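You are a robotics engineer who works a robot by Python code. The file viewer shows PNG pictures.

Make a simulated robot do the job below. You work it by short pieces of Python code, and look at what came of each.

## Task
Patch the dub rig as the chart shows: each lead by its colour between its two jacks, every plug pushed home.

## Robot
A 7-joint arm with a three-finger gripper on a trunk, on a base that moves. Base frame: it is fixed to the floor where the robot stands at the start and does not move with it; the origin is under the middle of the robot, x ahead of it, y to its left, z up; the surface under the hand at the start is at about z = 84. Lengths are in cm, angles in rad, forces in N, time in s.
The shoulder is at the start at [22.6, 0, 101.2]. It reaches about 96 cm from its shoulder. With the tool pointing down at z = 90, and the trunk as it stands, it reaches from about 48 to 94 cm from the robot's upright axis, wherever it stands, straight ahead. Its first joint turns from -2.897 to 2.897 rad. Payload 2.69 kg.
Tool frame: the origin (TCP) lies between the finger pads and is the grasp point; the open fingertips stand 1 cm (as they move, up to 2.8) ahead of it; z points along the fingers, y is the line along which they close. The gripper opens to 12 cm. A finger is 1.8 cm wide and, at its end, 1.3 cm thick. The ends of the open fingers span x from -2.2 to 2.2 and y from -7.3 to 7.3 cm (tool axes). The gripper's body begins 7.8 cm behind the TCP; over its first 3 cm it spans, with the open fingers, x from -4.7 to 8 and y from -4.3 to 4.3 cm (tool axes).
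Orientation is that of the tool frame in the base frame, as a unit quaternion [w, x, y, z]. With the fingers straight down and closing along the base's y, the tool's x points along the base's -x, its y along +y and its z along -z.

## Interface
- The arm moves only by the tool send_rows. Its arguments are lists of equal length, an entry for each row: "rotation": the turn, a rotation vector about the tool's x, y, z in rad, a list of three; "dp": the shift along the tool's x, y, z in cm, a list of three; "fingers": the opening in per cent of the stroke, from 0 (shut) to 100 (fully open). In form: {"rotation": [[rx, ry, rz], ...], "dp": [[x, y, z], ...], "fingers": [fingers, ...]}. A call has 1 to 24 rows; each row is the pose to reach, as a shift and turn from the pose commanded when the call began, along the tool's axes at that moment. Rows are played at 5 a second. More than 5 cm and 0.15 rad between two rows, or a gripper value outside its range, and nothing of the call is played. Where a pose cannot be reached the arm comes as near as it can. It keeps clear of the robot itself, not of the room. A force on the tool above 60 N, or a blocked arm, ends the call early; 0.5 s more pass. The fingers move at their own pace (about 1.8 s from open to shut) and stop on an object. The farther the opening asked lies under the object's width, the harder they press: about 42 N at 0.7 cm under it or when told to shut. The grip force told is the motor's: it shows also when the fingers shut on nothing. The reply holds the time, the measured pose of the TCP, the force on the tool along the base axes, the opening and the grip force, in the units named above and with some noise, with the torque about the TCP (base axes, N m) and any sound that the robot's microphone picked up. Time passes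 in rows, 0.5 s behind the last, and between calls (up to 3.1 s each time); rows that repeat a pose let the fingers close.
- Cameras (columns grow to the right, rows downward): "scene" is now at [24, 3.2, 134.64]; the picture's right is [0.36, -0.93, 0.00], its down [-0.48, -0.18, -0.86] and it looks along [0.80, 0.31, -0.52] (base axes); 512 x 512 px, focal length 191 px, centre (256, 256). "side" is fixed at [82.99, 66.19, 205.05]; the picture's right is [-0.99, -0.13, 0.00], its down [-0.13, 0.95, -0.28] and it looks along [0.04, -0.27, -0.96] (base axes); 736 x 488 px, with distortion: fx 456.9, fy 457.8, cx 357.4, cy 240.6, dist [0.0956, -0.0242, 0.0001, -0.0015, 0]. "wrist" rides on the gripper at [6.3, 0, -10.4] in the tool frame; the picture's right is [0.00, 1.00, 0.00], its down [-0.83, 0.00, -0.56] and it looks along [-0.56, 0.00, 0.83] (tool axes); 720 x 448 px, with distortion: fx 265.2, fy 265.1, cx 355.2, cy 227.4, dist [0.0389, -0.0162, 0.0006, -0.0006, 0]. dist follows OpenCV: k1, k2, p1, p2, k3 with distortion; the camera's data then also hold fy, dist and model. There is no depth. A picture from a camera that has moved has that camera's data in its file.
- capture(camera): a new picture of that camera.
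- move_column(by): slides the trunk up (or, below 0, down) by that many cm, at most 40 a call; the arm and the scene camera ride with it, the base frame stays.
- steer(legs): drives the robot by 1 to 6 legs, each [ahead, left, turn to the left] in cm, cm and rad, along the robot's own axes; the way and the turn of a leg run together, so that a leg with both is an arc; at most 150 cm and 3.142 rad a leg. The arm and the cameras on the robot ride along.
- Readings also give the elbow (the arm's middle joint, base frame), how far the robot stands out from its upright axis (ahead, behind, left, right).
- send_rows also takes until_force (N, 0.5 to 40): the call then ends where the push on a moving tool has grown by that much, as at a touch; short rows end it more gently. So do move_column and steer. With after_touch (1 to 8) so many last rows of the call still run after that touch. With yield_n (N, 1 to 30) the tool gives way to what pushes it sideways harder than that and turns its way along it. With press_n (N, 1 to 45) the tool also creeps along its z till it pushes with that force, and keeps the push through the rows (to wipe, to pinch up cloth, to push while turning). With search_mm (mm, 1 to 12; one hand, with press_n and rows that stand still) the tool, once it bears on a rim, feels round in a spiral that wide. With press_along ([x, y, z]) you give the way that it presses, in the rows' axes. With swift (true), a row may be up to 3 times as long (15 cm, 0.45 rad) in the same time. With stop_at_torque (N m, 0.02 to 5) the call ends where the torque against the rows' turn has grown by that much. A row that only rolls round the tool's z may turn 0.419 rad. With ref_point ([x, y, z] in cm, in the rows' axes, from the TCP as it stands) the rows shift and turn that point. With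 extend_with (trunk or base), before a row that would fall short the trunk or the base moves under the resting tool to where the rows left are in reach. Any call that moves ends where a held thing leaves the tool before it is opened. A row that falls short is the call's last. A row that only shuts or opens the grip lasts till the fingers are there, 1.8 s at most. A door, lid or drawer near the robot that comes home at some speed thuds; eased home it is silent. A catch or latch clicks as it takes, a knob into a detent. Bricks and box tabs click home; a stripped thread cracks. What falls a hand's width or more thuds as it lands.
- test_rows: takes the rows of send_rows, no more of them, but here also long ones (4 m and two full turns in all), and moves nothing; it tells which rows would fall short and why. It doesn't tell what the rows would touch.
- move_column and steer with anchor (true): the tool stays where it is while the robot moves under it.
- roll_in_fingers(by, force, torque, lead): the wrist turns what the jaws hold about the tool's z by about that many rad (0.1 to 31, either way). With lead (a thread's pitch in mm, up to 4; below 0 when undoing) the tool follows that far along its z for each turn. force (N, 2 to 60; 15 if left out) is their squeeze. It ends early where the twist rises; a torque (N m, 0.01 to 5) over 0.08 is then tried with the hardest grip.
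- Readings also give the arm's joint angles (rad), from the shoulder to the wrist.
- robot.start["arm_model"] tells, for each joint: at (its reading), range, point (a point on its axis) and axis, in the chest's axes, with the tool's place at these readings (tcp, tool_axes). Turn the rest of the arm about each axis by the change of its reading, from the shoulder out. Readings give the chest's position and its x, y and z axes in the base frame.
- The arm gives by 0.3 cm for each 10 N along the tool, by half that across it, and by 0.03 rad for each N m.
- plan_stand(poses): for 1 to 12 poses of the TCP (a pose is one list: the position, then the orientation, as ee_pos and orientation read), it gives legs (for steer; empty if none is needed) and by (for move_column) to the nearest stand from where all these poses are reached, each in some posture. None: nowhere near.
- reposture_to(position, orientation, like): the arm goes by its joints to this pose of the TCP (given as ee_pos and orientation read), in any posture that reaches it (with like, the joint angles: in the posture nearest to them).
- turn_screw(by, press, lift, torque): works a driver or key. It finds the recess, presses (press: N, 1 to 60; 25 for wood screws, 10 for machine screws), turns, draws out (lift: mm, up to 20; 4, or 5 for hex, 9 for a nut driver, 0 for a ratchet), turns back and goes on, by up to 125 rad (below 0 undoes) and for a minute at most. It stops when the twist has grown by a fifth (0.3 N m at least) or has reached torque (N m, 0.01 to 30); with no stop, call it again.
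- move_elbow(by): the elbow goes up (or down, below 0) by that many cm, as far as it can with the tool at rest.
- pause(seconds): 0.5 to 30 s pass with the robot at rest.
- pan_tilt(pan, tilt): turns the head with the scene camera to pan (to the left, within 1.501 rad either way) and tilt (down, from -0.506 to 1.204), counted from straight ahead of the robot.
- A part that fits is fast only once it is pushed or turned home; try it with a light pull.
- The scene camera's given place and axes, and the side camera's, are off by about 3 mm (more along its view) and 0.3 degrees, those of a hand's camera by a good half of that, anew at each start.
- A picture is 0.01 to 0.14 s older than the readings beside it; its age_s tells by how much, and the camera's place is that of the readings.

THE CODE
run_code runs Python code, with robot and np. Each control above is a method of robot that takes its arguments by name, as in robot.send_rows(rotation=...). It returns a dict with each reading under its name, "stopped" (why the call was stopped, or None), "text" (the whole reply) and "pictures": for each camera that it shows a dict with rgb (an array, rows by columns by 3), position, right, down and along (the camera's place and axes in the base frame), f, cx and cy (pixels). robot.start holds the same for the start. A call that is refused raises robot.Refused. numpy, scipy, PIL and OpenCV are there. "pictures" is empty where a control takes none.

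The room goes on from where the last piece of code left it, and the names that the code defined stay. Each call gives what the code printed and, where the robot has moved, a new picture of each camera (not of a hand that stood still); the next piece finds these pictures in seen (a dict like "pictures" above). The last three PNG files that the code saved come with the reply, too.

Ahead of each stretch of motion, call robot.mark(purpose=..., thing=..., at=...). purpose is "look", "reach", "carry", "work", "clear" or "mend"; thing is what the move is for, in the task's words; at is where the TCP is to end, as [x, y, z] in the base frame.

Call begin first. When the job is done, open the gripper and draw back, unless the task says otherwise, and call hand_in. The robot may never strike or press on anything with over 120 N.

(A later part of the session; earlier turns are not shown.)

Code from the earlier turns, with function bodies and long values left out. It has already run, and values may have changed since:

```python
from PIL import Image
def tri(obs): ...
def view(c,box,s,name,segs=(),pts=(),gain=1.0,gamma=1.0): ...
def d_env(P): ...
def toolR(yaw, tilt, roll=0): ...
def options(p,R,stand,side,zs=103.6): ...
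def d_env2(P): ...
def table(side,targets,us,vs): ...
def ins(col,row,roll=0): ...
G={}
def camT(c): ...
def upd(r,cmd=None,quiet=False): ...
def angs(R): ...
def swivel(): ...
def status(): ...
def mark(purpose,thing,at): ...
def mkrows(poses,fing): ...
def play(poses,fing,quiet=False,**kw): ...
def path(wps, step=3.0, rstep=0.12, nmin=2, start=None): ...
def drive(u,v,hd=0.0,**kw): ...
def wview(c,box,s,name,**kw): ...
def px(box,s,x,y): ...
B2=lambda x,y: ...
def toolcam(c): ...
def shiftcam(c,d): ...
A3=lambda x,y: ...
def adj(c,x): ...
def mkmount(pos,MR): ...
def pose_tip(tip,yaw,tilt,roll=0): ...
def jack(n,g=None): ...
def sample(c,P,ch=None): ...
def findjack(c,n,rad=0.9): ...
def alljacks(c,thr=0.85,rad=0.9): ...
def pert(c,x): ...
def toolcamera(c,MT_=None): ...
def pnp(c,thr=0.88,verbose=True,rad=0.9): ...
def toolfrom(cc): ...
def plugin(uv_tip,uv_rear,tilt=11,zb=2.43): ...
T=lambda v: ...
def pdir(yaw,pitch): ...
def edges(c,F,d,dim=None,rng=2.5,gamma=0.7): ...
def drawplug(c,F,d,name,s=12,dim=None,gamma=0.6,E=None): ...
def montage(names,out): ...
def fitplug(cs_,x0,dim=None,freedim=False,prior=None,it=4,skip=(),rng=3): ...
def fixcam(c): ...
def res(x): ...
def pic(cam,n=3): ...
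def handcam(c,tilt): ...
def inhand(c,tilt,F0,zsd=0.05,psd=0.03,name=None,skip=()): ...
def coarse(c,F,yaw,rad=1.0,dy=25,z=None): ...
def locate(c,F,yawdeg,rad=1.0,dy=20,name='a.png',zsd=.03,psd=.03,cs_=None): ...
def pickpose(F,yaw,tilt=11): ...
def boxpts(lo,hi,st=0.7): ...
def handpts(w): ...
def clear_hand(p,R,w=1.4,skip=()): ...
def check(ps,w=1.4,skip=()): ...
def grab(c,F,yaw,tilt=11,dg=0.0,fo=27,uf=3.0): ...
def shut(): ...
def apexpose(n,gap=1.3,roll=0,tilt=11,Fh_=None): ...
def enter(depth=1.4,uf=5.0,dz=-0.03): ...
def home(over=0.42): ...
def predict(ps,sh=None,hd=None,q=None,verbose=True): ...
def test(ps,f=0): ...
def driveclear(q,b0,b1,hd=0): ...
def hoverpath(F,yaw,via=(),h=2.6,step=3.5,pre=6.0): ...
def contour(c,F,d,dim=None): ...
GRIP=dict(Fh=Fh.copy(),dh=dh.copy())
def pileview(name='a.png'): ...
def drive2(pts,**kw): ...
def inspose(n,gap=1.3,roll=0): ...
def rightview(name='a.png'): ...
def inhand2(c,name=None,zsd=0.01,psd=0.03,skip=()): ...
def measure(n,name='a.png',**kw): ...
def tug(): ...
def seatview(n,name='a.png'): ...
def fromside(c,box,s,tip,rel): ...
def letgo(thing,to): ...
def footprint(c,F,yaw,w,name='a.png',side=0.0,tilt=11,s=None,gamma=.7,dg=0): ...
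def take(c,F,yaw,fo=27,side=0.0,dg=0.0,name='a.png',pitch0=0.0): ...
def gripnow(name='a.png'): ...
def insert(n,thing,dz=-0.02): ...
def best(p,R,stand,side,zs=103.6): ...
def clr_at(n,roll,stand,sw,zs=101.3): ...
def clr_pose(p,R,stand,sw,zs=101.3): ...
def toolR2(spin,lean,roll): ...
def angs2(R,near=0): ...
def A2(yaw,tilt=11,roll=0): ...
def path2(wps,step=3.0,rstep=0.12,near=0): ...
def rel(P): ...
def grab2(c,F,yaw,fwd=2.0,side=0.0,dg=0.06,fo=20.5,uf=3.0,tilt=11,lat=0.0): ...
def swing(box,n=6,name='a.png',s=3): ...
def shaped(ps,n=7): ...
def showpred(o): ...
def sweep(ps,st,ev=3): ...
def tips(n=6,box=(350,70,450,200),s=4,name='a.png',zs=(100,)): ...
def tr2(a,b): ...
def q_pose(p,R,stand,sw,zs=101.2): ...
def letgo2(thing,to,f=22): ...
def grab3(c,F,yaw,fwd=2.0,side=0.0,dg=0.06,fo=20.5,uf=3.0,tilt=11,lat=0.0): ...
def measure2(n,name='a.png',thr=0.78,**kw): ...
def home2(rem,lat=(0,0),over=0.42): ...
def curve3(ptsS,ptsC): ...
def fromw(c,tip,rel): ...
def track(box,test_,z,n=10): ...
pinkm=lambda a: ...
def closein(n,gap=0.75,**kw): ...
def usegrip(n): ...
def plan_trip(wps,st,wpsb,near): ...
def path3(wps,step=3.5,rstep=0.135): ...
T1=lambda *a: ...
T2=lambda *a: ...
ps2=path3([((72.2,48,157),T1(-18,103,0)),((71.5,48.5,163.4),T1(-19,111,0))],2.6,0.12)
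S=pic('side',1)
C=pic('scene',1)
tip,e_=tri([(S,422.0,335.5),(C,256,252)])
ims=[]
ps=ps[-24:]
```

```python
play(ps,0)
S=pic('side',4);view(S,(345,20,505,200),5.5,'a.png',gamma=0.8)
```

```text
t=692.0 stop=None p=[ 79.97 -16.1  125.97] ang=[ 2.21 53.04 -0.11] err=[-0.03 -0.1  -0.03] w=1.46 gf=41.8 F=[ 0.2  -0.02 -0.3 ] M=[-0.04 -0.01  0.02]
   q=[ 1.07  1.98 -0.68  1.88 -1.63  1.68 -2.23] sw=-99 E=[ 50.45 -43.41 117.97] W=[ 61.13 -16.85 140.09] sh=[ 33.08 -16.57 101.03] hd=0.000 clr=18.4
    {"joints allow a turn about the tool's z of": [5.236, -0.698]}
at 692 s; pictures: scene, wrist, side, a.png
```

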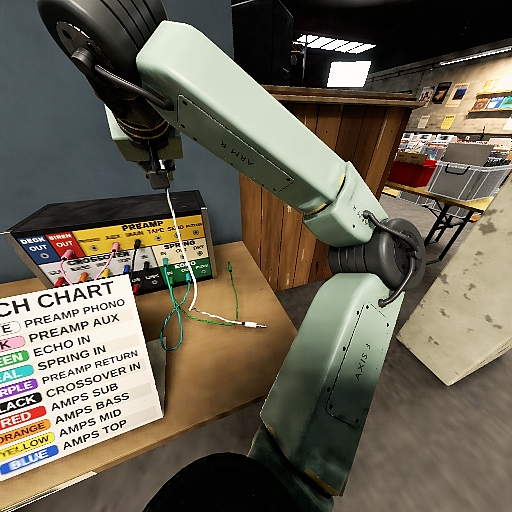

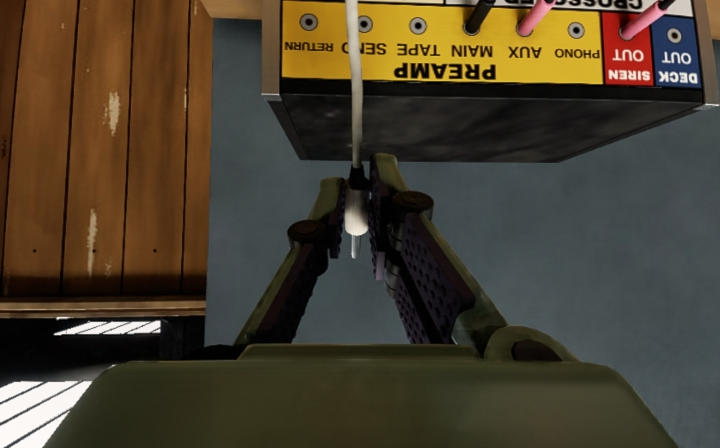

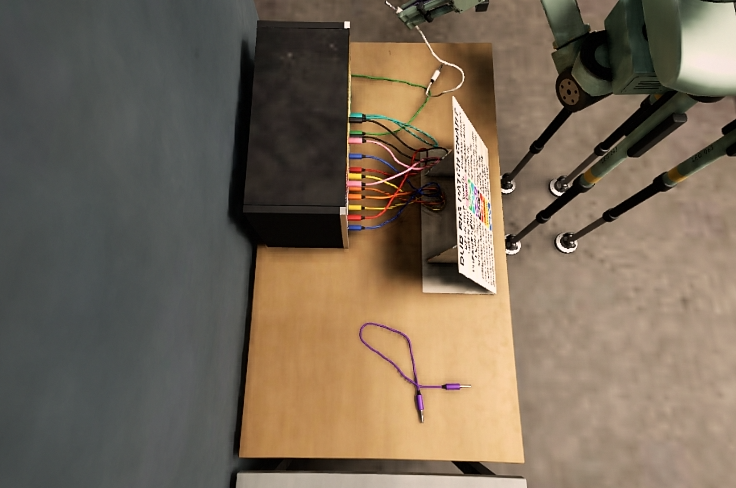

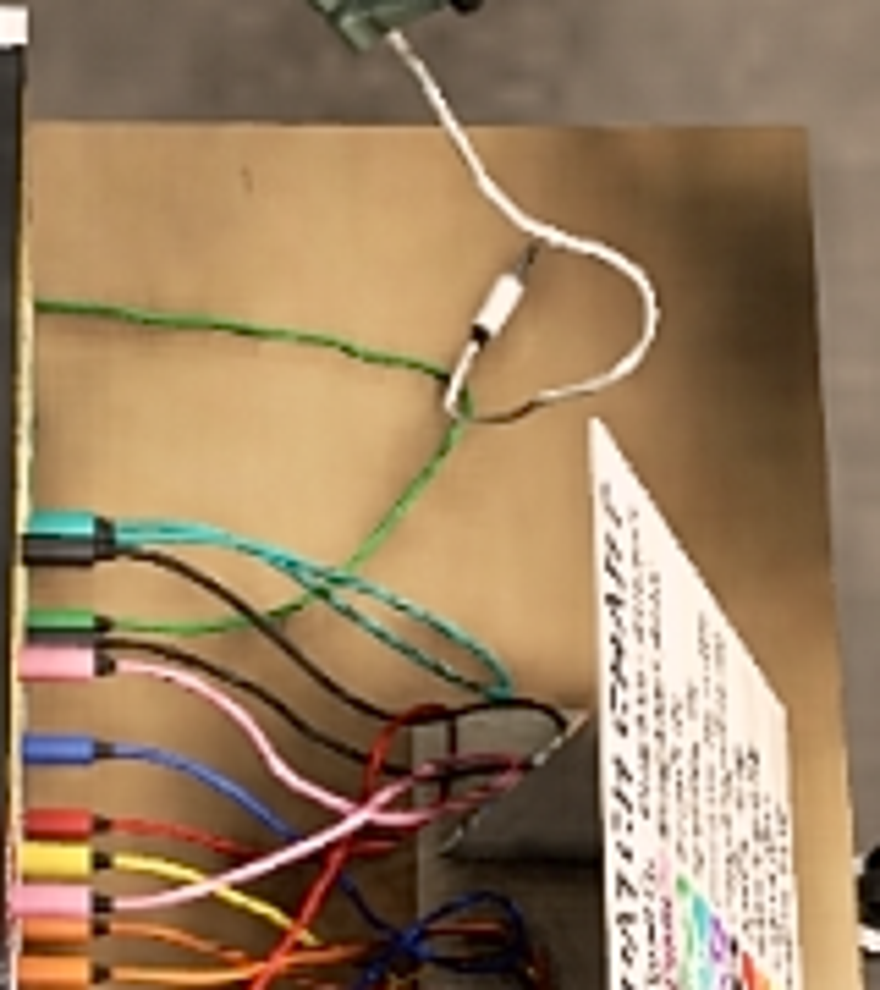

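```python
pt,at=inspose('t3',1.6,-3)
ps=path([((83,-4,120.5),(3,38,0)),((85.3,6.5,114),(1,21,-2)),(pt,at)],step=3.0)
check(ps);o=predict(ps);showpred(o)
play(ps,0)
m=measure2('t3',thr=0.85,skip=('bs',))
```

```text
n 13 {'rig': (4.9, 11), 't4': (3.6, 12), 't2': (3.0, 12), 'wrist-chart': 22.4}
pred q_end [ 0.3   1.97 -1.25  1.35 -1.41  1.81 -2.  ] sw [-98, -92, -87, -84, -84, -87, -89] -89 min clr 6.5 min lim 0.04
sw [-98, -95, -92, -89, -87, -86, -84, -84, -84, -86, -87, -89, -89]
clr [18.4, 18.3, 18.3, 18.3, 18.2, 17.9, 16.3, 14.5, 12.6, 10.4, 8.5, 7.0, 6.5]
q5 [-1.6, -1.6, -1.6, -1.6, -1.5, -1.5, -1.5, -1.5, -1.5, -1.4, -1.4, -1.4, -1.4]
lim [0.17, 0.14, 0.11, 0.08, 0.07, 0.06, 0.04, 0.05, 0.05, 0.09, 0.14, 0.18, 0.2]
t=695.6 stop=None p=[ 85.73   7.63 107.3 ] ang=[ 0.43 12.28 -3.03] err=[-0.1  -0.07  0.13] w=1.46 gf=41.6 F=[-0.05  0.41  0.4 ] M=[0.   0.   0.04]
   q=[ 0.3   1.97 -1.25  1.36 -1.41  1.81 -2.01] sw=-89 E=[ 65.36 -23.05 116.06] W=[ 80.77   6.43 130.26] sh=[ 33.07 -16.57 101.08] hd=0.000 clr=6.6
    {"joints allow a turn about the tool's z of": [5.061, -0.873]}
pnp ['b5', 'b8', 'm7', 'm8', 't1', 't3', 't6', 't7'] corr [-0.01  0.11 -0.09] [ 0.01 -0.1  -0.03] rms px 0.05
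in hand: F [-2.67 -0.04  2.93] yaw,pitch [-0.59  1.65] was [-2.6  -0.03  2.91] [-0.14 -1.13] rms 0.36
tool [ 85.66   7.84 107.29] [ 0.79 12.55 -3.27] jack-apex [ 1.69 -0.19 -0.3 ] plug yaw,pitch [0.01 3.17]
at 696 s; pictures: scene, wrist, side, a.png
```

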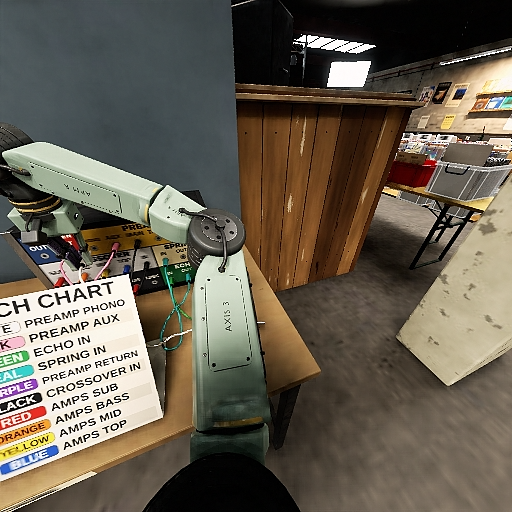

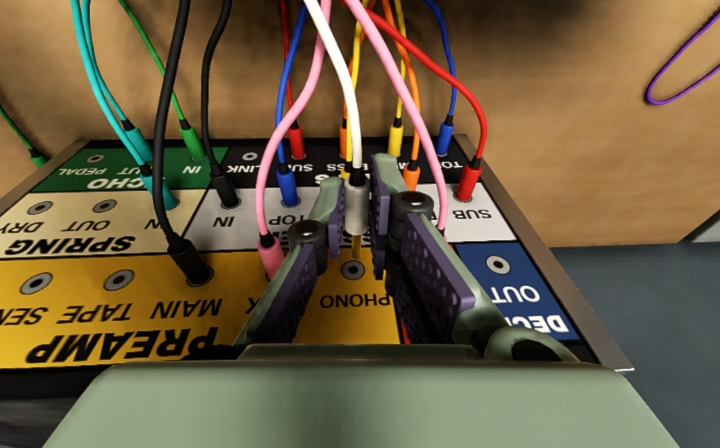

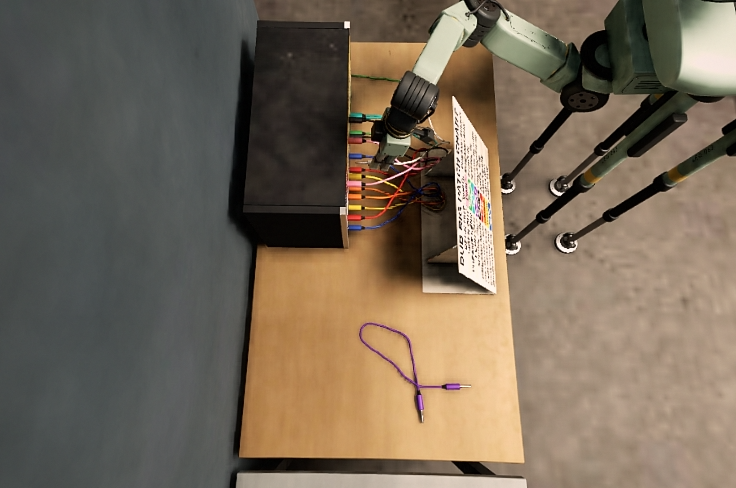

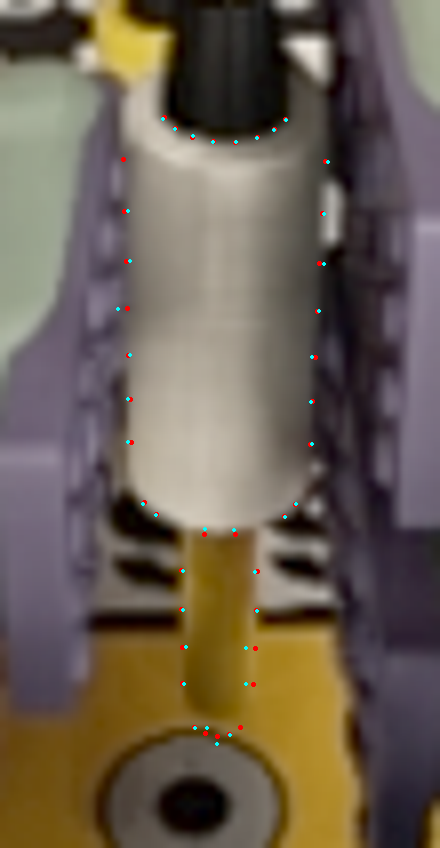

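```python
c=pic('wrist',8)
def projT(c,Pt):
    pt_,Rt_=toolfrom(c);return pt_+Rt_@Pt
pts=lambda c:[(projT(c,GRIP['Fh']+3.0*GRIP['dh']),'apex',(0,255,0)),(projT(c,GRIP['Fh']),'F',(255,0,0))]
view(G['Wg'],(338,160,378,275),8,'a.png',pts=pts(G['Wg']),gamma=0.7);view(c,(338,160,378,275),8,'b.png',pts=pts(c),gamma=0.7)
Image.fromarray(np.hstack([np.array(Image.open('a.png')),np.array(Image.open('b.png'))])).save('c.png')
usegrip('t3')
```

```text
m [ 1.76 -0.23 -0.16]
at 696 s; pictures: a.png, b.png, c.png
```

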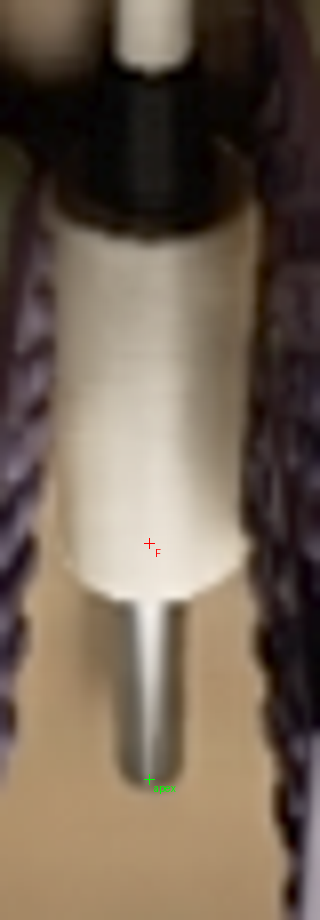

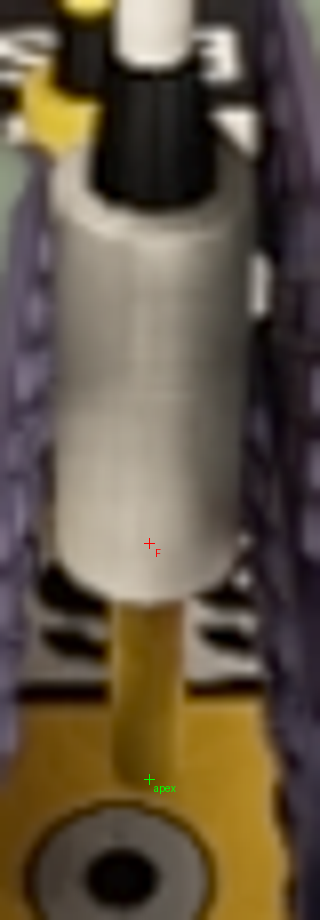

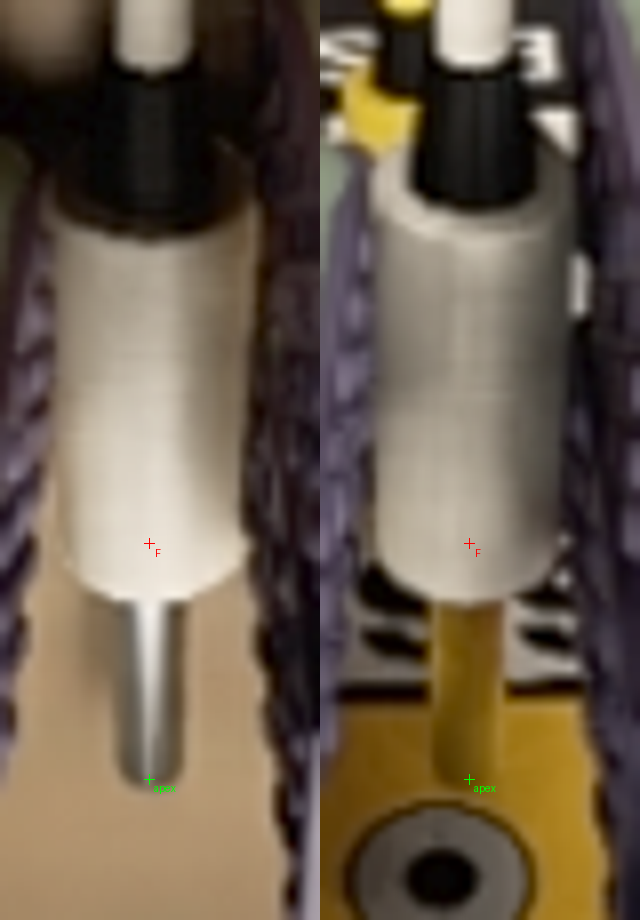

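```python
G['m']=np.array([1.76,-0.20,-0.15])
print(insert('t3','white lead, first plug',dz=0.0));status()
S=pic('side',6);bx=(405,55,465,115);view(S,bx,14,'b.png',gamma=0.8)
```

```text
enter: stopped None depth 1.06 F [-2.01  0.85  0.3 ] M [0.   0.01 0.08] None
home: stopped None short -0.03 F [-10.15   1.01   1.  ] M [0.01 0.24 0.02] heard snap
tug: F [1.5  2.44 3.2 ] moved -0.01 None
barrel front - jack [ 0.04 -0.03 -0.02]
True
t=700.7 stop=None p=[ 90.51   7.51 107.24] ang=[ 0.11 12.17 -3.3 ] err=[0.02 0.01 0.22] w=1.46 gf=41.6 F=[1.5  2.44 3.2 ] M=[0.07 0.05 0.14]
   q=[ 0.23  1.96 -1.31  1.16 -1.45  1.79 -2.15] sw=-90 E=[ 65.95 -20.78 115.75] W=[ 85.61   5.95 130.15] sh=[ 33.1  -16.75 101.14] hd=0.000 clr=5.8
    {"joints allow a turn about the tool's z of": [5.061, -0.873]}
at 701 s; pictures: scene, wrist, side, a.png, b.png
```

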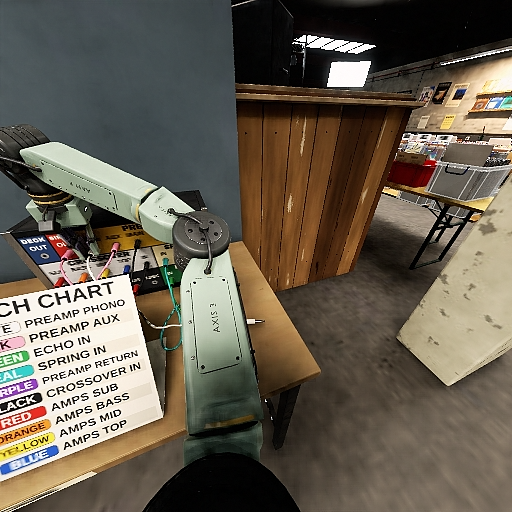

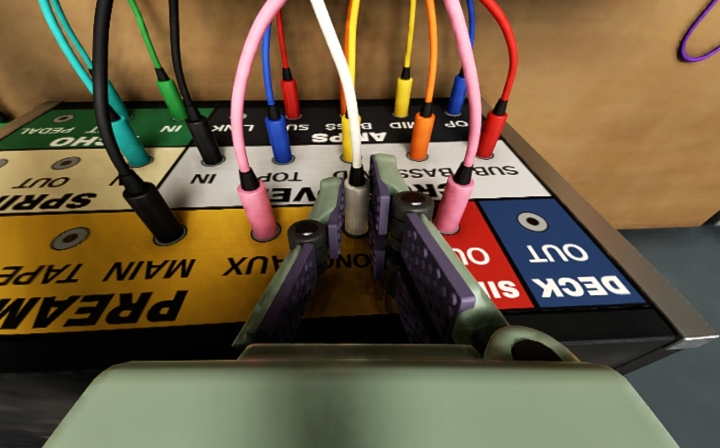

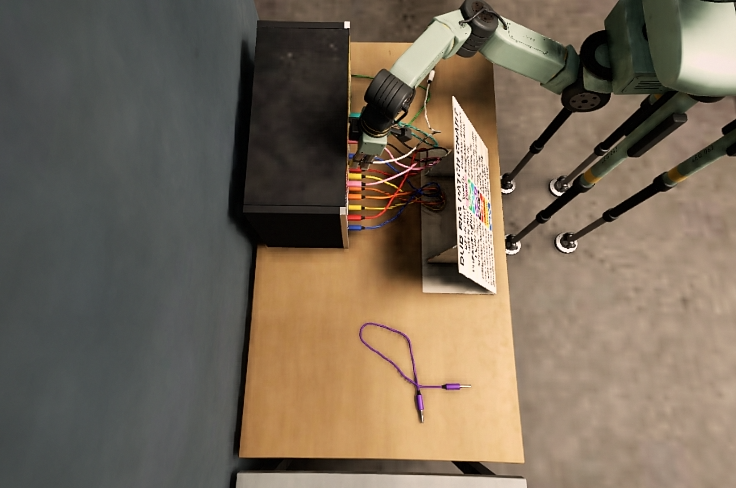

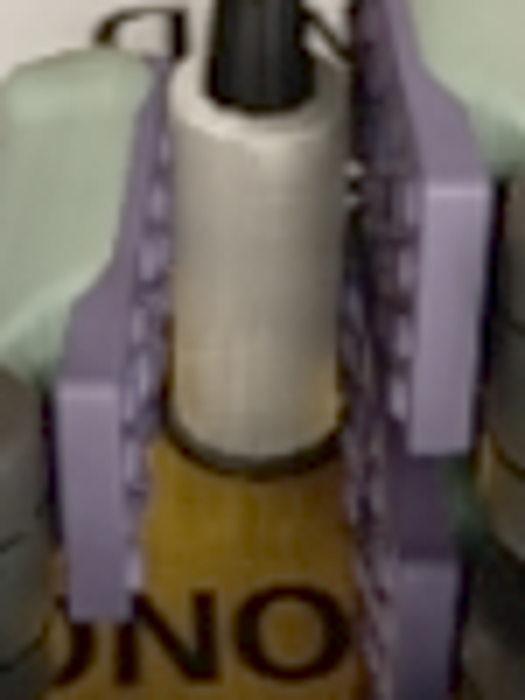

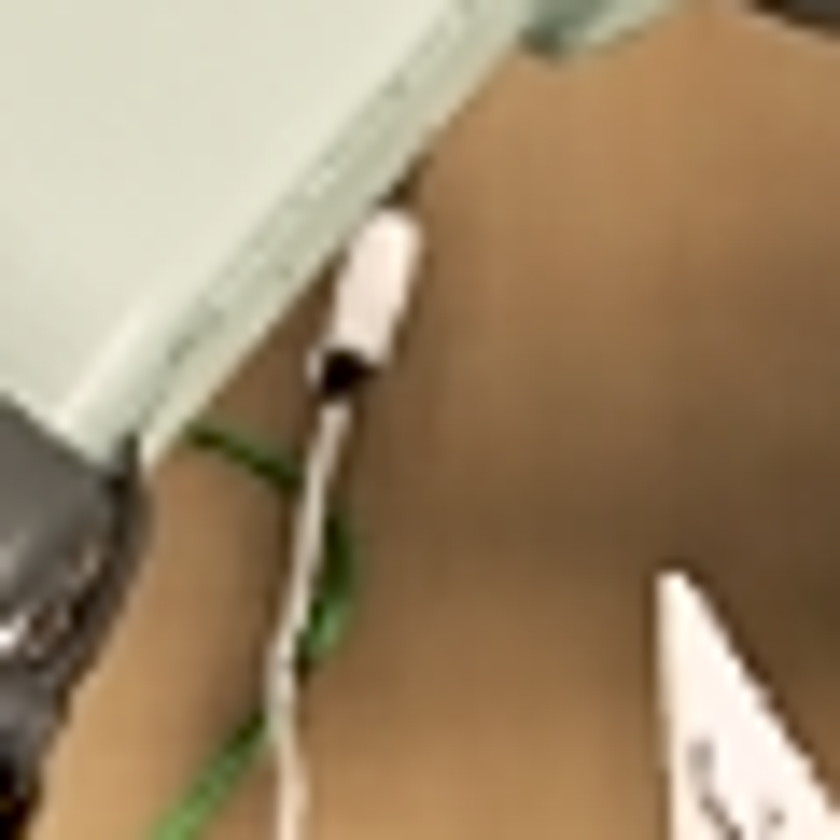

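```python
F0,yw=fromside(S,bx,14,(430,118),(335,402));print(F0,yw)
pg,Rg=pickpose(F0,yw)
letgo2('white lead, first plug',(85.5,7,115),f=23)
p=G['pc'].copy()
wps=[(p+[-1.2,-0.1,2],tuple(angs2(G['Rc'],0))),((86,6.8,113.5),(-3,19,-2)),((82.5,-6,116),(-40,20,0)),((75,-23,108),(-85,7,6)),((pg+[0.3,0.6,9]),A2(yw)),(pg+[0,0,2.8],A2(yw))]
ps=path2(wps,step=3.6,rstep=0.13)
check(ps,2.8,skip=('t3',));o=predict(ps)
mark('reach','white lead, second plug',pg)
play(ps,23)
Wh=pic('wrist',4);F,yw=locate(Wh,F0,yw,rad=1.2,psd=.1,zsd=.005)
footprint(Wh,F,yw,2.8,'b.png',dg=.06)
```

```text
[ 69.21 -31.98  84.66] -107.42793311180033
n 21 {'rig': (0.9, 0), 't4': (2.1, 0), 't2': (2.5, 0), 'wrist-chart': 18.1}
pred q_end [ 1.33  1.88 -1.4   2.13 -1.3   1.72 -0.44] sw [-89, -85, -85, -85, -85, -82, -79] -79 min clr 6.2 min lim 0.05
t=706.1 stop=None p=[ 70.08 -28.99  89.98] ang=[-107.42   11.      0.04] err=[-0.06  0.03  0.05] w=2.81 gf=0.1 F=[ 0.68 -0.18  0.6 ] M=[-0.01  0.    0.02]
   q=[ 1.33  1.86 -1.39  2.13 -1.31  1.74 -0.44] sw=-80 E=[ 44.51 -48.98 112.16] W=[ 71.29 -24.69 113.13] sh=[ 33.02 -16.46 101.24] hd=0.000 clr=12.5
    {"joints allow a turn about the tool's z of": [1.396, -2.618]}
plug F [ 69.28 -31.88  84.66] yaw,pitch [-105.54   -3.45] rms 0.45
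at 706 s; pictures: scene, wrist, side, a.png, b.png
```

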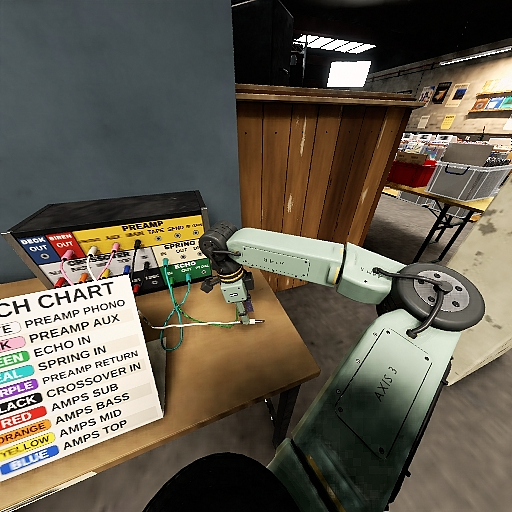

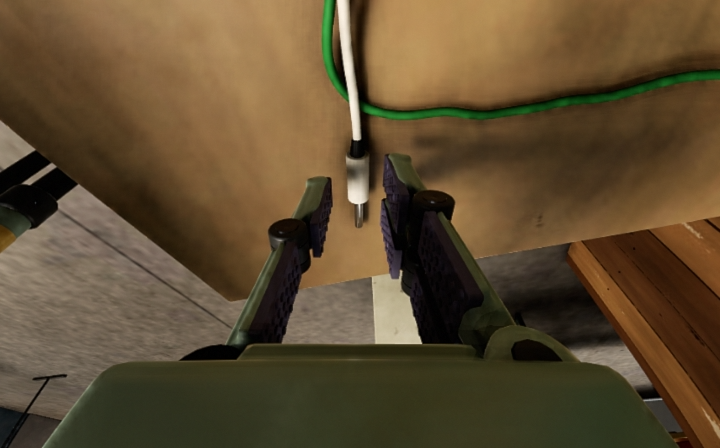

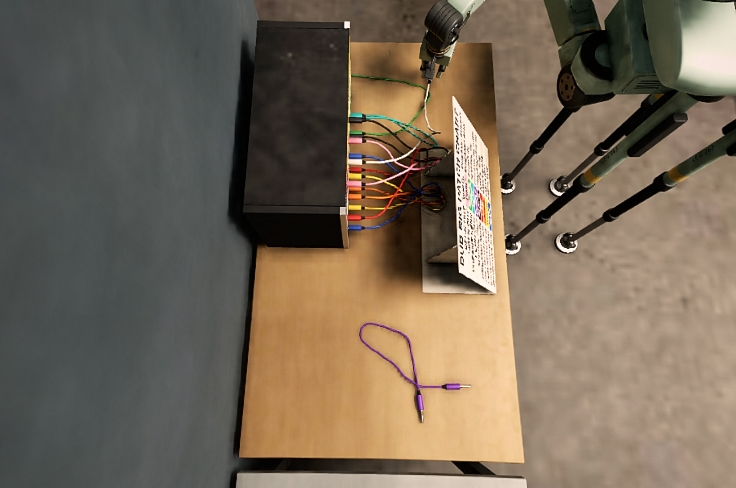

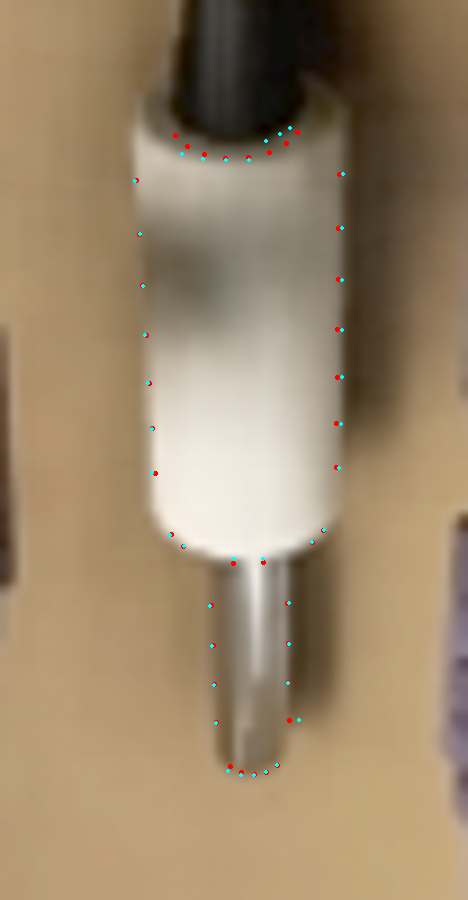

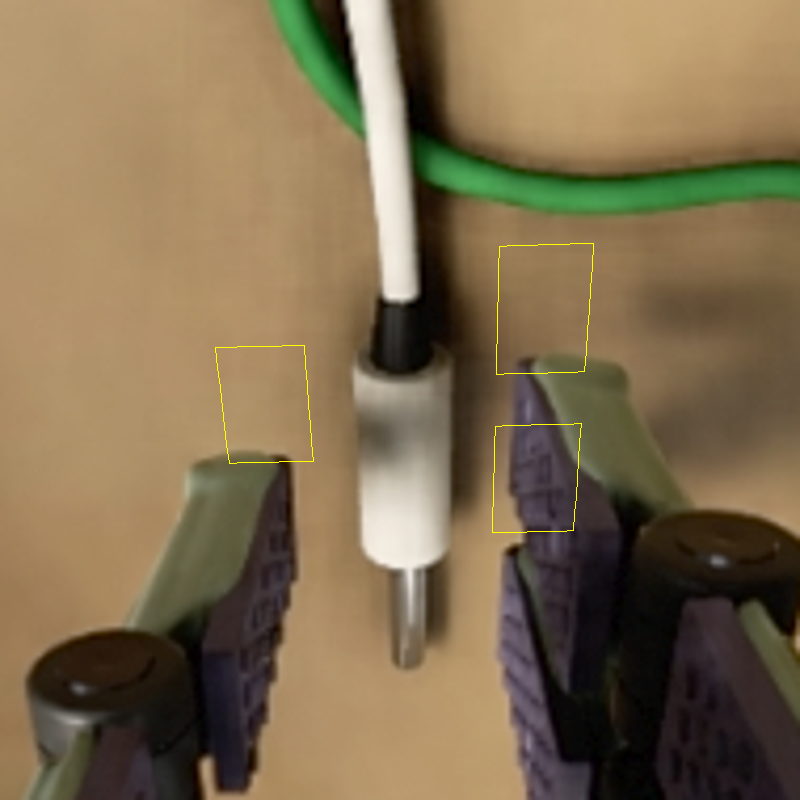

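```python
ok=take(Wh,F,yw,fo=23,dg=.06);print(ok,GRIP)
for roll in (-12,-8,-4):
    pt,at=inspose('t1',0,roll);R=toolR(*np.radians(at));h=clear_hand(pt+[3,0,0],R,1.4);h2=clear_hand(pt+[3,0,0],R,3.2)
    print(roll,np.round(pt,1),at,{k:round(float(v),1) for k,v in h.items() if v<4},{k:round(float(v),1) for k,v in h2.items() if v<4})
    for st in [(19,-20,0),(21,-21,0)]: print('   ',st,[clr_at('t1',roll,st,sw) for sw in (-80,-90,-100)])
```

```text
delta [ 0.07  0.13 -2.74]
touch [ 70.07 -28.95  87.26] [-0.16 -0.48  0.2 ]
t=710.3 stop=None p=[ 70.28 -29.    87.22] ang=[-106.21   11.09    0.23] err=[ 0.22 -0.05  0.09] w=1.43 gf=41.1 F=[-0.16 -0.48  2.3 ] M=[-0.07 -0.    0.01]
   q=[ 1.32  1.83 -1.45  2.15 -1.37  1.71 -0.45] sw=-80 E=[ 45.05 -49.19 110.86] W=[ 71.53 -24.56 110.33] sh=[ 33.01 -16.46 101.25] hd=0.000 clr=12.3
    {"joints allow a turn about the tool's z of": [2.094, -2.443]}
in hand: F [-2.46  0.    2.88] yaw,pitch [ 0.38 -2.3 ] dz 0.0 rms 0.21
True {'Fh': array([-2.46,  0.  ,  2.88]), 'dh': array([-0.97,  0.01,  0.23])}
-12 [ 87.5  18.5 107.1] (0, 13.29900875579764, -12) {'rig': 0.2, 't2': 2.8} {'rig': 0.2, 't2': 1.9}
    (19, -20, 0) [(6.9, 7.2, 0.12), (5.6, 5.9, 0.22), (4.5, 4.8, 0.21)]
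    (21, -21, 0) [(7.3, 8.4, 0.12), (6.2, 7.3, 0.22), (5.3, 6.3, 0.2)]
-8 [ 87.5  18.6 107.1] (0, 13.29900875579764, -8) {'rig': 0.2, 't2': 2.8} {'rig': 0.2, 't2': 1.9}
    (19, -20, 0) [(5.4, 6.2, 0.12), (4.1, 4.9, 0.21), (2.9, 3.8, 0.15)]
    (21, -21, 0) [(5.9, 7.4, 0.11), (4.8, 6.3, 0.22), (3.8, 5.4, 0.13)]
-4 [ 87.5  18.8 107.1] (0, 13.29900875579764, -4) {'rig': 0.2, 't2': 2.9} {'rig': 0.2, 't2': 2.0}
    (19, -20, 0) [(4.0, 5.1, 0.12), (2.5, 3.7, 0.18), (1.3, 2.5, 0.08)]
    (21, -21, 0) [(4.5, 6.4, 0.11), (3.4, 5.2, 0.17), (2.4, 4.2, 0.07)]
at 710 s; pictures: scene, wrist, side, a.png
```

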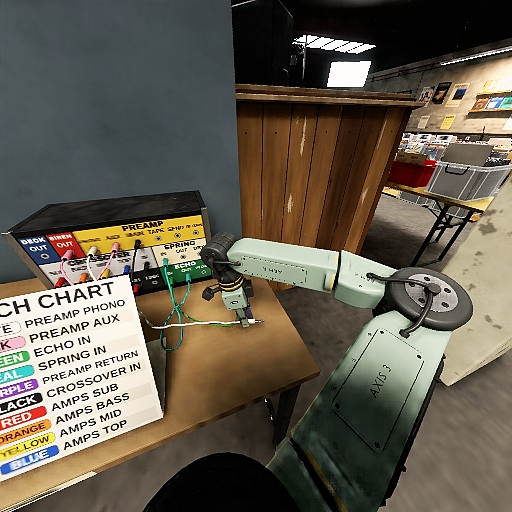

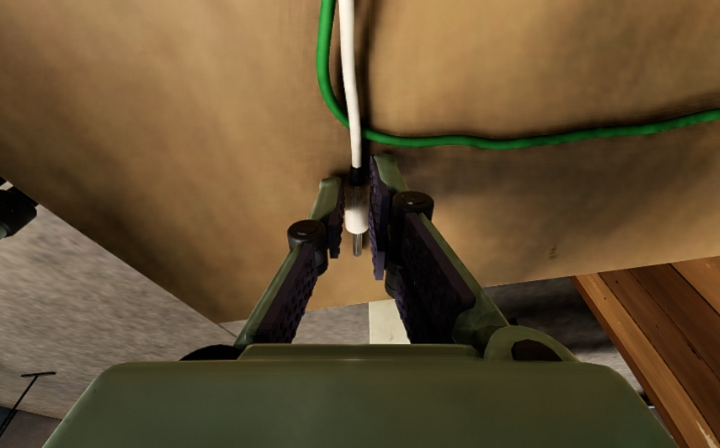

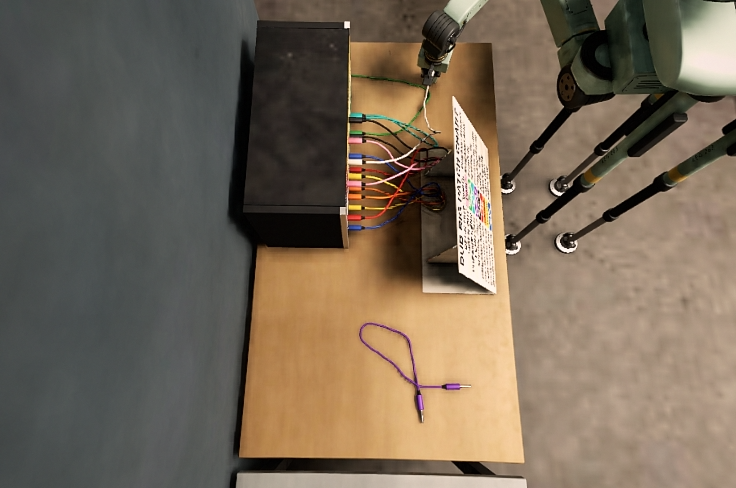

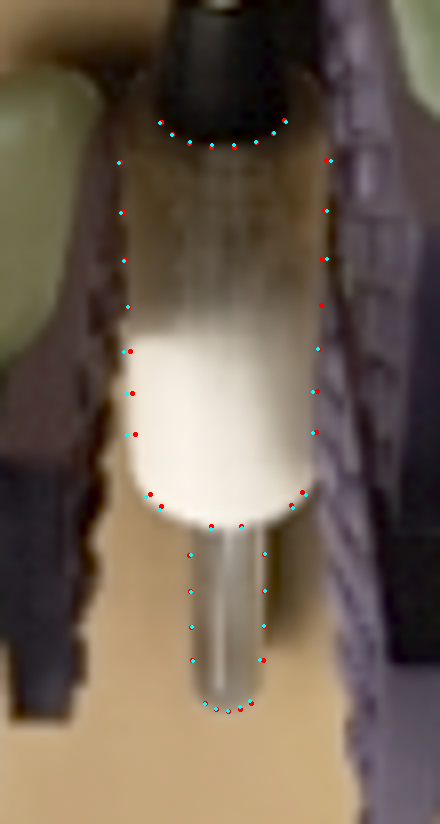

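```python
pt,at=inspose('t1',1.8,-10)
p=G['pc'].copy();a0=angs(G['Rc'])
ps=path([(p+[0,0.5,3],tuple(a0)),((71,-24,100),(-70,13,0)),((72,-16,111.5),(-26,19,0))],step=3.3,rstep=0.13)
check(ps);o=predict(ps);driveclear(o[-1][0],G['base'],(20,-20.5))
mark('carry','white lead, second plug',pt)
play(ps,0)
drive(20,-20.5,0)
ps2=path([((82.5,-7,116),(-5,23,-3)),((84,8,116),(3,22,-7)),((85.3,17.3,112.5),(2,16,-10)),(pt,at)],step=3.2)
check(ps2);o=predict(ps2);showpred(o)
assert len(o)==len(ps2) and min(x[2] for x in o)>3
play(ps2,0)
m=measure2('t1',thr=0.8,skip=('bs',));print(G['m']);m1=G['m'].copy();usegrip('t1')
```

```text
n 14 {'chart': (5.7, 13), 'wrist-chart': 16.6}
pred q_end [ 1.05  2.02 -0.9   1.96 -1.21  1.94 -1.61] sw [-80, -80, -80, -83, -83, -85, -86] -86 min clr 11.1 min lim 0.06
drive clearance arm/hand [12.97  5.1 ]
t=713.7 stop=None p=[ 71.81 -15.99 111.35] ang=[-25.96  19.25  -0.09] err=[-0.19  0.01 -0.15] w=1.43 gf=42.2 F=[-0.52 -0.95 -0.4 ] M=[ 0.02  0.01 -0.02]
   q=[ 1.04  2.   -0.88  1.97 -1.22  1.96 -1.59] sw=-87 E=[ 51.49 -42.41 118.39] W=[ 64.8  -12.49 133.74] sh=[ 33.02 -16.46 101.24] hd=0.000 clr=18.3
    {"joints allow a turn about the tool's z of": [4.538, -1.396]}
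t=715.3 stop=None p=[ 81.35 -19.97 111.48] ang=[-26.08  19.38  -0.02] err=[0. 0. 0.] w=1.43 gf=41.2 F=[ 0.9  0.8 -1.2] M=[ 0.02  0.01 -0.01]
   q=[ 1.04  2.   -0.89  1.97 -1.22  1.96 -1.59] sw=-87 E=[ 61.24 -46.49 118.37] W=[ 74.41 -16.5  133.71] sh=[ 42.57 -20.64 101.29] hd=0.007 clr=13.0
n 16 {'rig': (5.0, 15), 't2': (3.6, 15), 'wrist-chart': 21.7}
pred q_end [ 0.07  2.02 -1.31  1.43 -1.36  1.67 -1.66] sw [-87, -87, -84, -81, -81, -81, -83, -83] -83 min clr 7.0 min lim 0.02
sw [-87, -87, -87, -86, -84, -83, -81, -81, -81, -81, -81, -81, -83, -83, -83, -83]
clr [13.0, 13.0, 13.0, 13.0, 13.0, 13.0, 13.0, 13.0, 13.0, 13.0, 12.6, 10.8, 8.7, 7.4, 7.0, 7.0]
q5 [-1.2, -1.2, -1.2, -1.2, -1.2, -1.2, -1.2, -1.3, -1.3, -1.3, -1.3, -1.3, -1.3, -1.3, -1.4, -1.4]
lim [0.05, 0.05, 0.06, 0.09, 0.07, 0.05, 0.03, 0.03, 0.03, 0.02, 0.03, 0.03, 0.06, 0.1, 0.13, 0.15]
t=719.3 stop=None p=[ 85.71  18.59 107.1 ] ang=[ -0.08  13.08 -10.22] err=[-0.02  0.02  0.02] w=1.43 gf=41.9 F=[-0.29  0.13 -0.8 ] M=[ 0.01  0.01 -0.01]
   q=[ 0.04  1.97 -1.25  1.43 -1.42  1.73 -1.66] sw=-88 E=[ 75.48 -18.63 116.06] W=[ 80.23  14.57 129.61] sh=[ 42.6  -20.73 101.13] hd=0.007 clr=6.2
    {"joints allow a turn about the tool's z of": [4.712, -1.222]}
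pnp ['t1'] corr [-0.04 -0.04 -0.07] [-0.01  0.02 -0.01] rms px 0.0
in hand: F [-2.45 -0.02  2.88] yaw,pitch [-0.48 -1.88] was [-2.46  0.    2.88] [ 0.38 -2.3 ] rms 0.27
tool [ 85.66  18.57 107.12] [  0.52  13.21 -10.44] jack-apex [ 1.88  0.01 -0.05] plug yaw,pitch [-0.01  0.23]
[ 1.88  0.01 -0.05]
m [ 1.88 -0.07 -0.04]
at 720 s; pictures: scene, wrist, side, a.png
```

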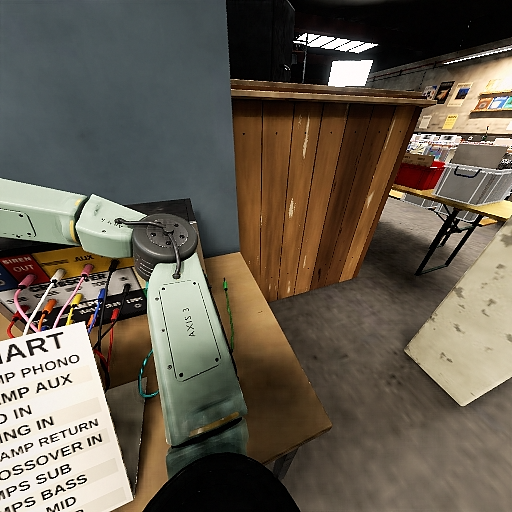

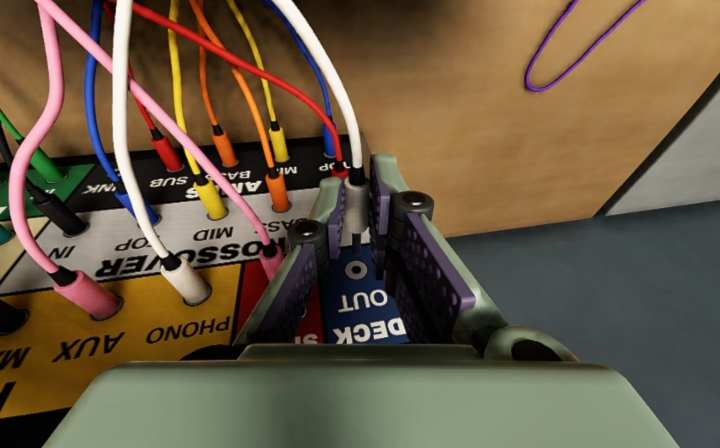

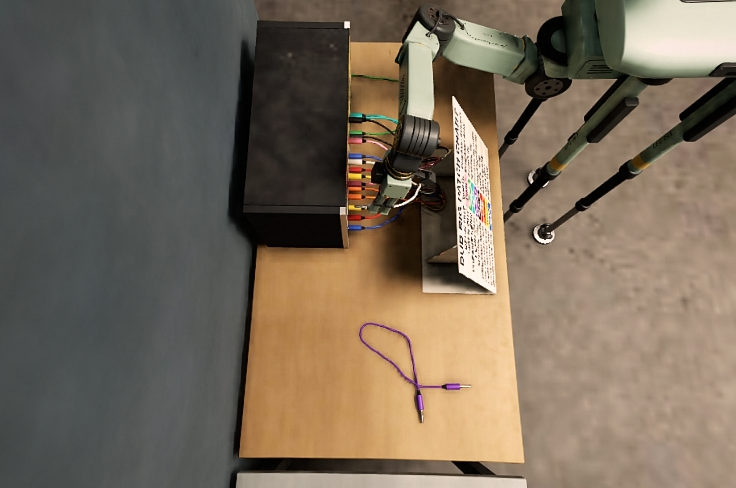

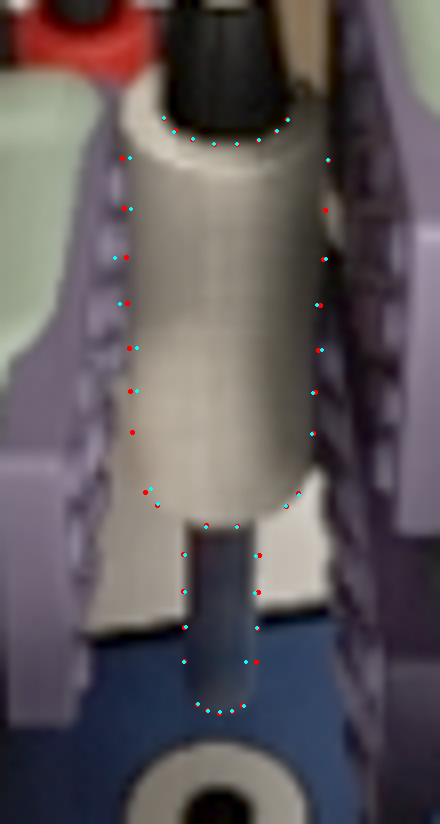

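```python
G['m']=np.array([1.88,0.0,-0.04])
print(insert('t1','white lead, second plug',dz=0.0));status()
S=pic('side',6);bx=(400,365,485,435);view(S,bx,12,'b.png',gamma=0.9)
```

```text
enter: stopped None depth 1.04 F [-3.91 -1.55  3.  ] M [-0.04 -0.03 -0.07] None
home: stopped None short -0.05 F [-15.91  -3.33   1.7 ] M [-0.08  0.31 -0.05] heard snap
tug: F [1.02 0.99 5.2 ] moved 0.01 None
barrel front - jack [-0.02  0.05  0.15]
True
t=725.2 stop=None p=[ 90.65  18.41 107.18] ang=[  0.07  13.33 -10.31] err=[ 0.3  -0.16  0.14] w=1.43 gf=41.7 F=[1.02 0.99 5.2 ] M=[ 0.03 -0.07  0.11]
   q=[ 0.01  1.96 -1.29  1.28 -1.45  1.72 -1.79] sw=-89 E=[ 75.72 -17.81 115.66] W=[ 85.31  14.16 129.6 ] sh=[ 42.77 -20.73 101.02] hd=-0.004 clr=5.7
    {"joints allow a turn about the tool's z of": [4.712, -1.222]}
at 725 s; pictures: scene, wrist, side, a.png, b.png
```

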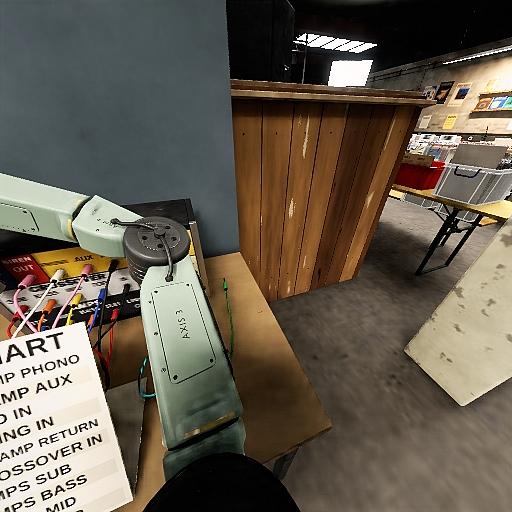

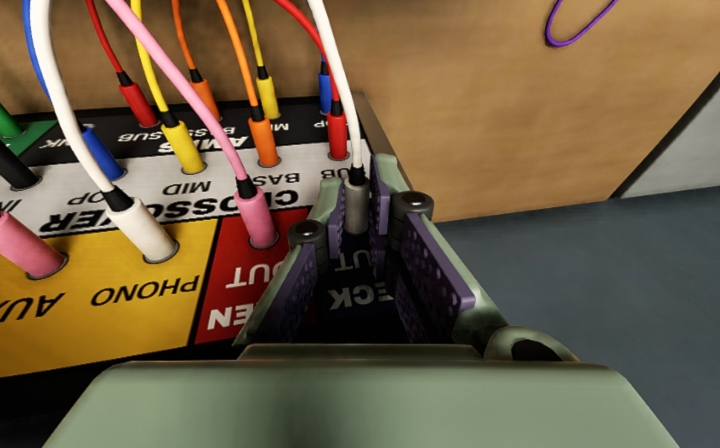

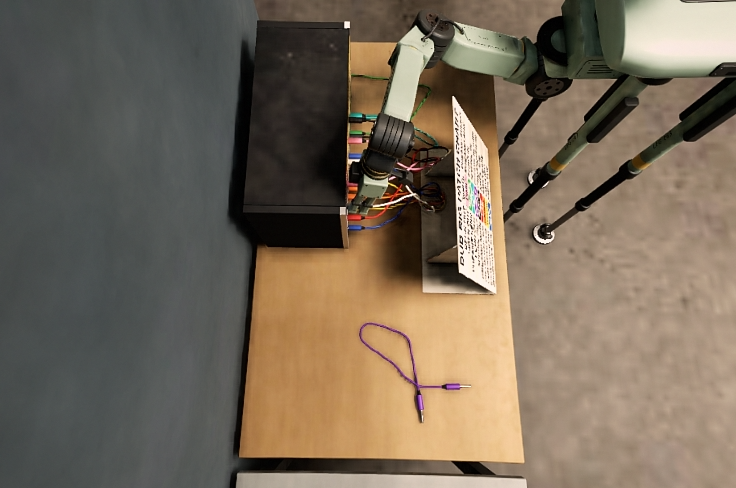

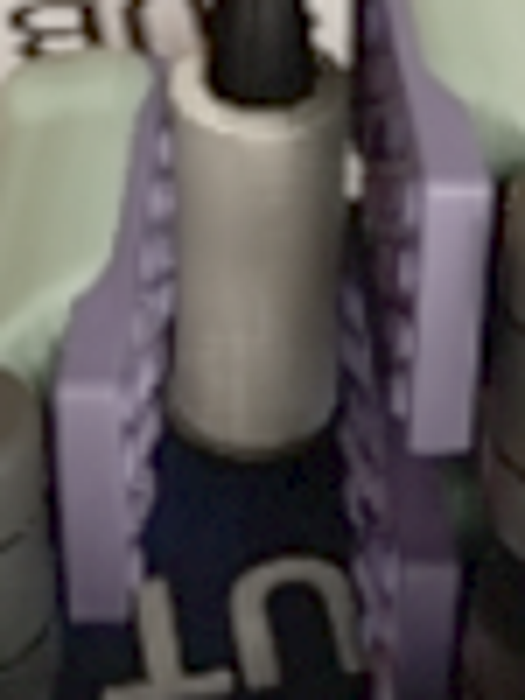

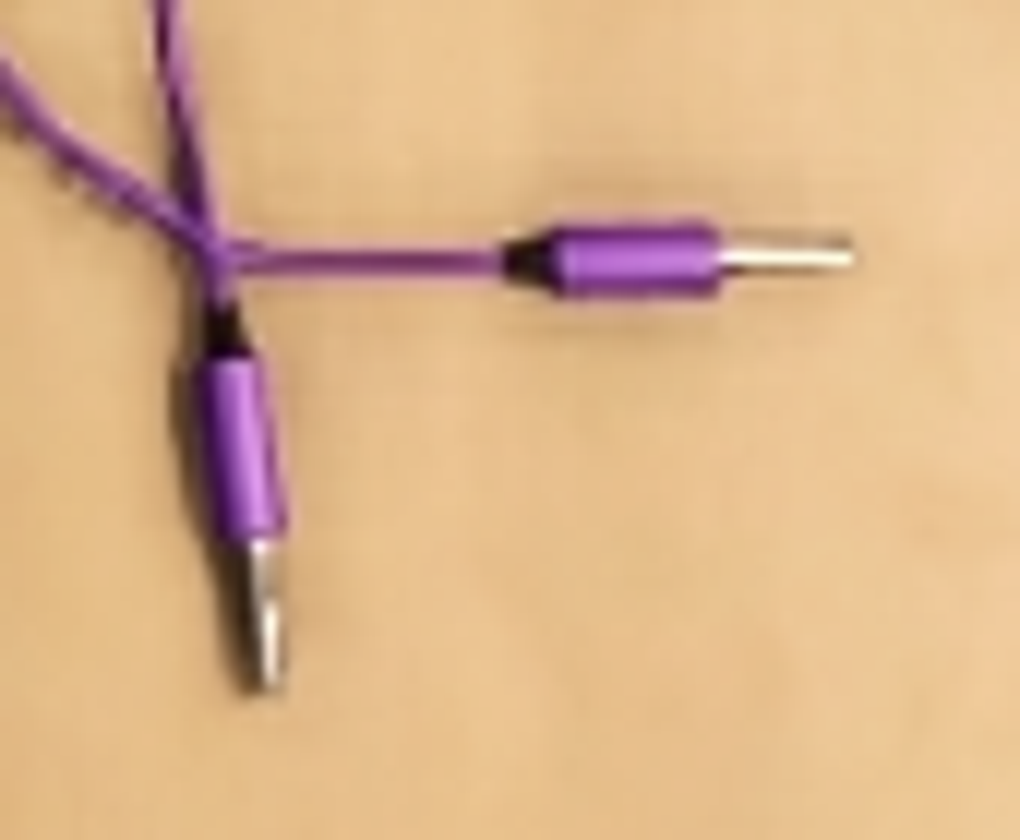

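```python
F0,yw=fromside(S,bx,12,(852,255),(500,262));yw=yw-360 if yw>0 else yw;print(F0,yw)
pg,Rg=pickpose(F0,yw);print(pg,A2(yw))
p=G['pc'].copy();a0=tuple(angs2(G['Rc'],0))
wps=[(p+[-1.3,-0.3,2],a0),((86,17,113.5),(-4,19,-8)),((84,4,117),(-35,26,-4)),((83,-13,118),(-75,28,2)),((83,-30,117.5),(-112,27,4))]
wpsb=[((71,60,104),(-152,4,7)),(pg+[0.6,0,8],A2(yw)),(pg+[0,0,2.8],A2(yw))]
ps=plan_trip(wps,(9,71),wpsb,-112);test(ps,27)
```

```text
[65.3  58.63 84.66] -177.42063957814096
[68.4  58.77 87.13] (np.float64(-177.37242951556797), np.float64(-10.988716546432588), np.float64(0.5011947567592759))
n 19 {'rig': (1.1, 0), 't2': (1.9, 0), 'wrist-chart': 24.7}
pred q_end [ 1.22  1.9  -0.7   1.88 -1.34  1.97 -0.4 ] sw [-89, -83, -83, -84, -90, -99, -105] -105 min clr 5.5 min lim 0.02
drive clearance arm/hand [11.59  5.08]
n 14 {'wrist-chart': 23.8}
pred q_end [ 1.3   1.71 -1.34  2.01 -1.21  1.87  0.72] sw [-104, -99, -96, -93, -90, -90, -90] -90 min clr 10.3 min lim 0.03
sw [-104, -102, -99, -98, -96, -95, -93, -92, -90, -90, -90, -90, -90, -90]
clr [17.8, 17.4, 17.6, 17.2, 16.7, 16.2, 15.6, 15.0, 14.5, 13.6, 12.4, 11.3, 10.6, 10.3]
q5 [-1.3, -1.3, -1.3, -1.3, -1.3, -1.2, -1.2, -1.2, -1.2, -1.1, -1.1, -1.1, -1.2, -1.2]
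lim [0.04, 0.03, 0.04, 0.03, 0.03, 0.03, 0.03, 0.04, 0.05, 0.04, 0.05, 0.09, 0.12, 0.14]
every row is in reach
at 725 s; pictures: scene, wrist, side
```

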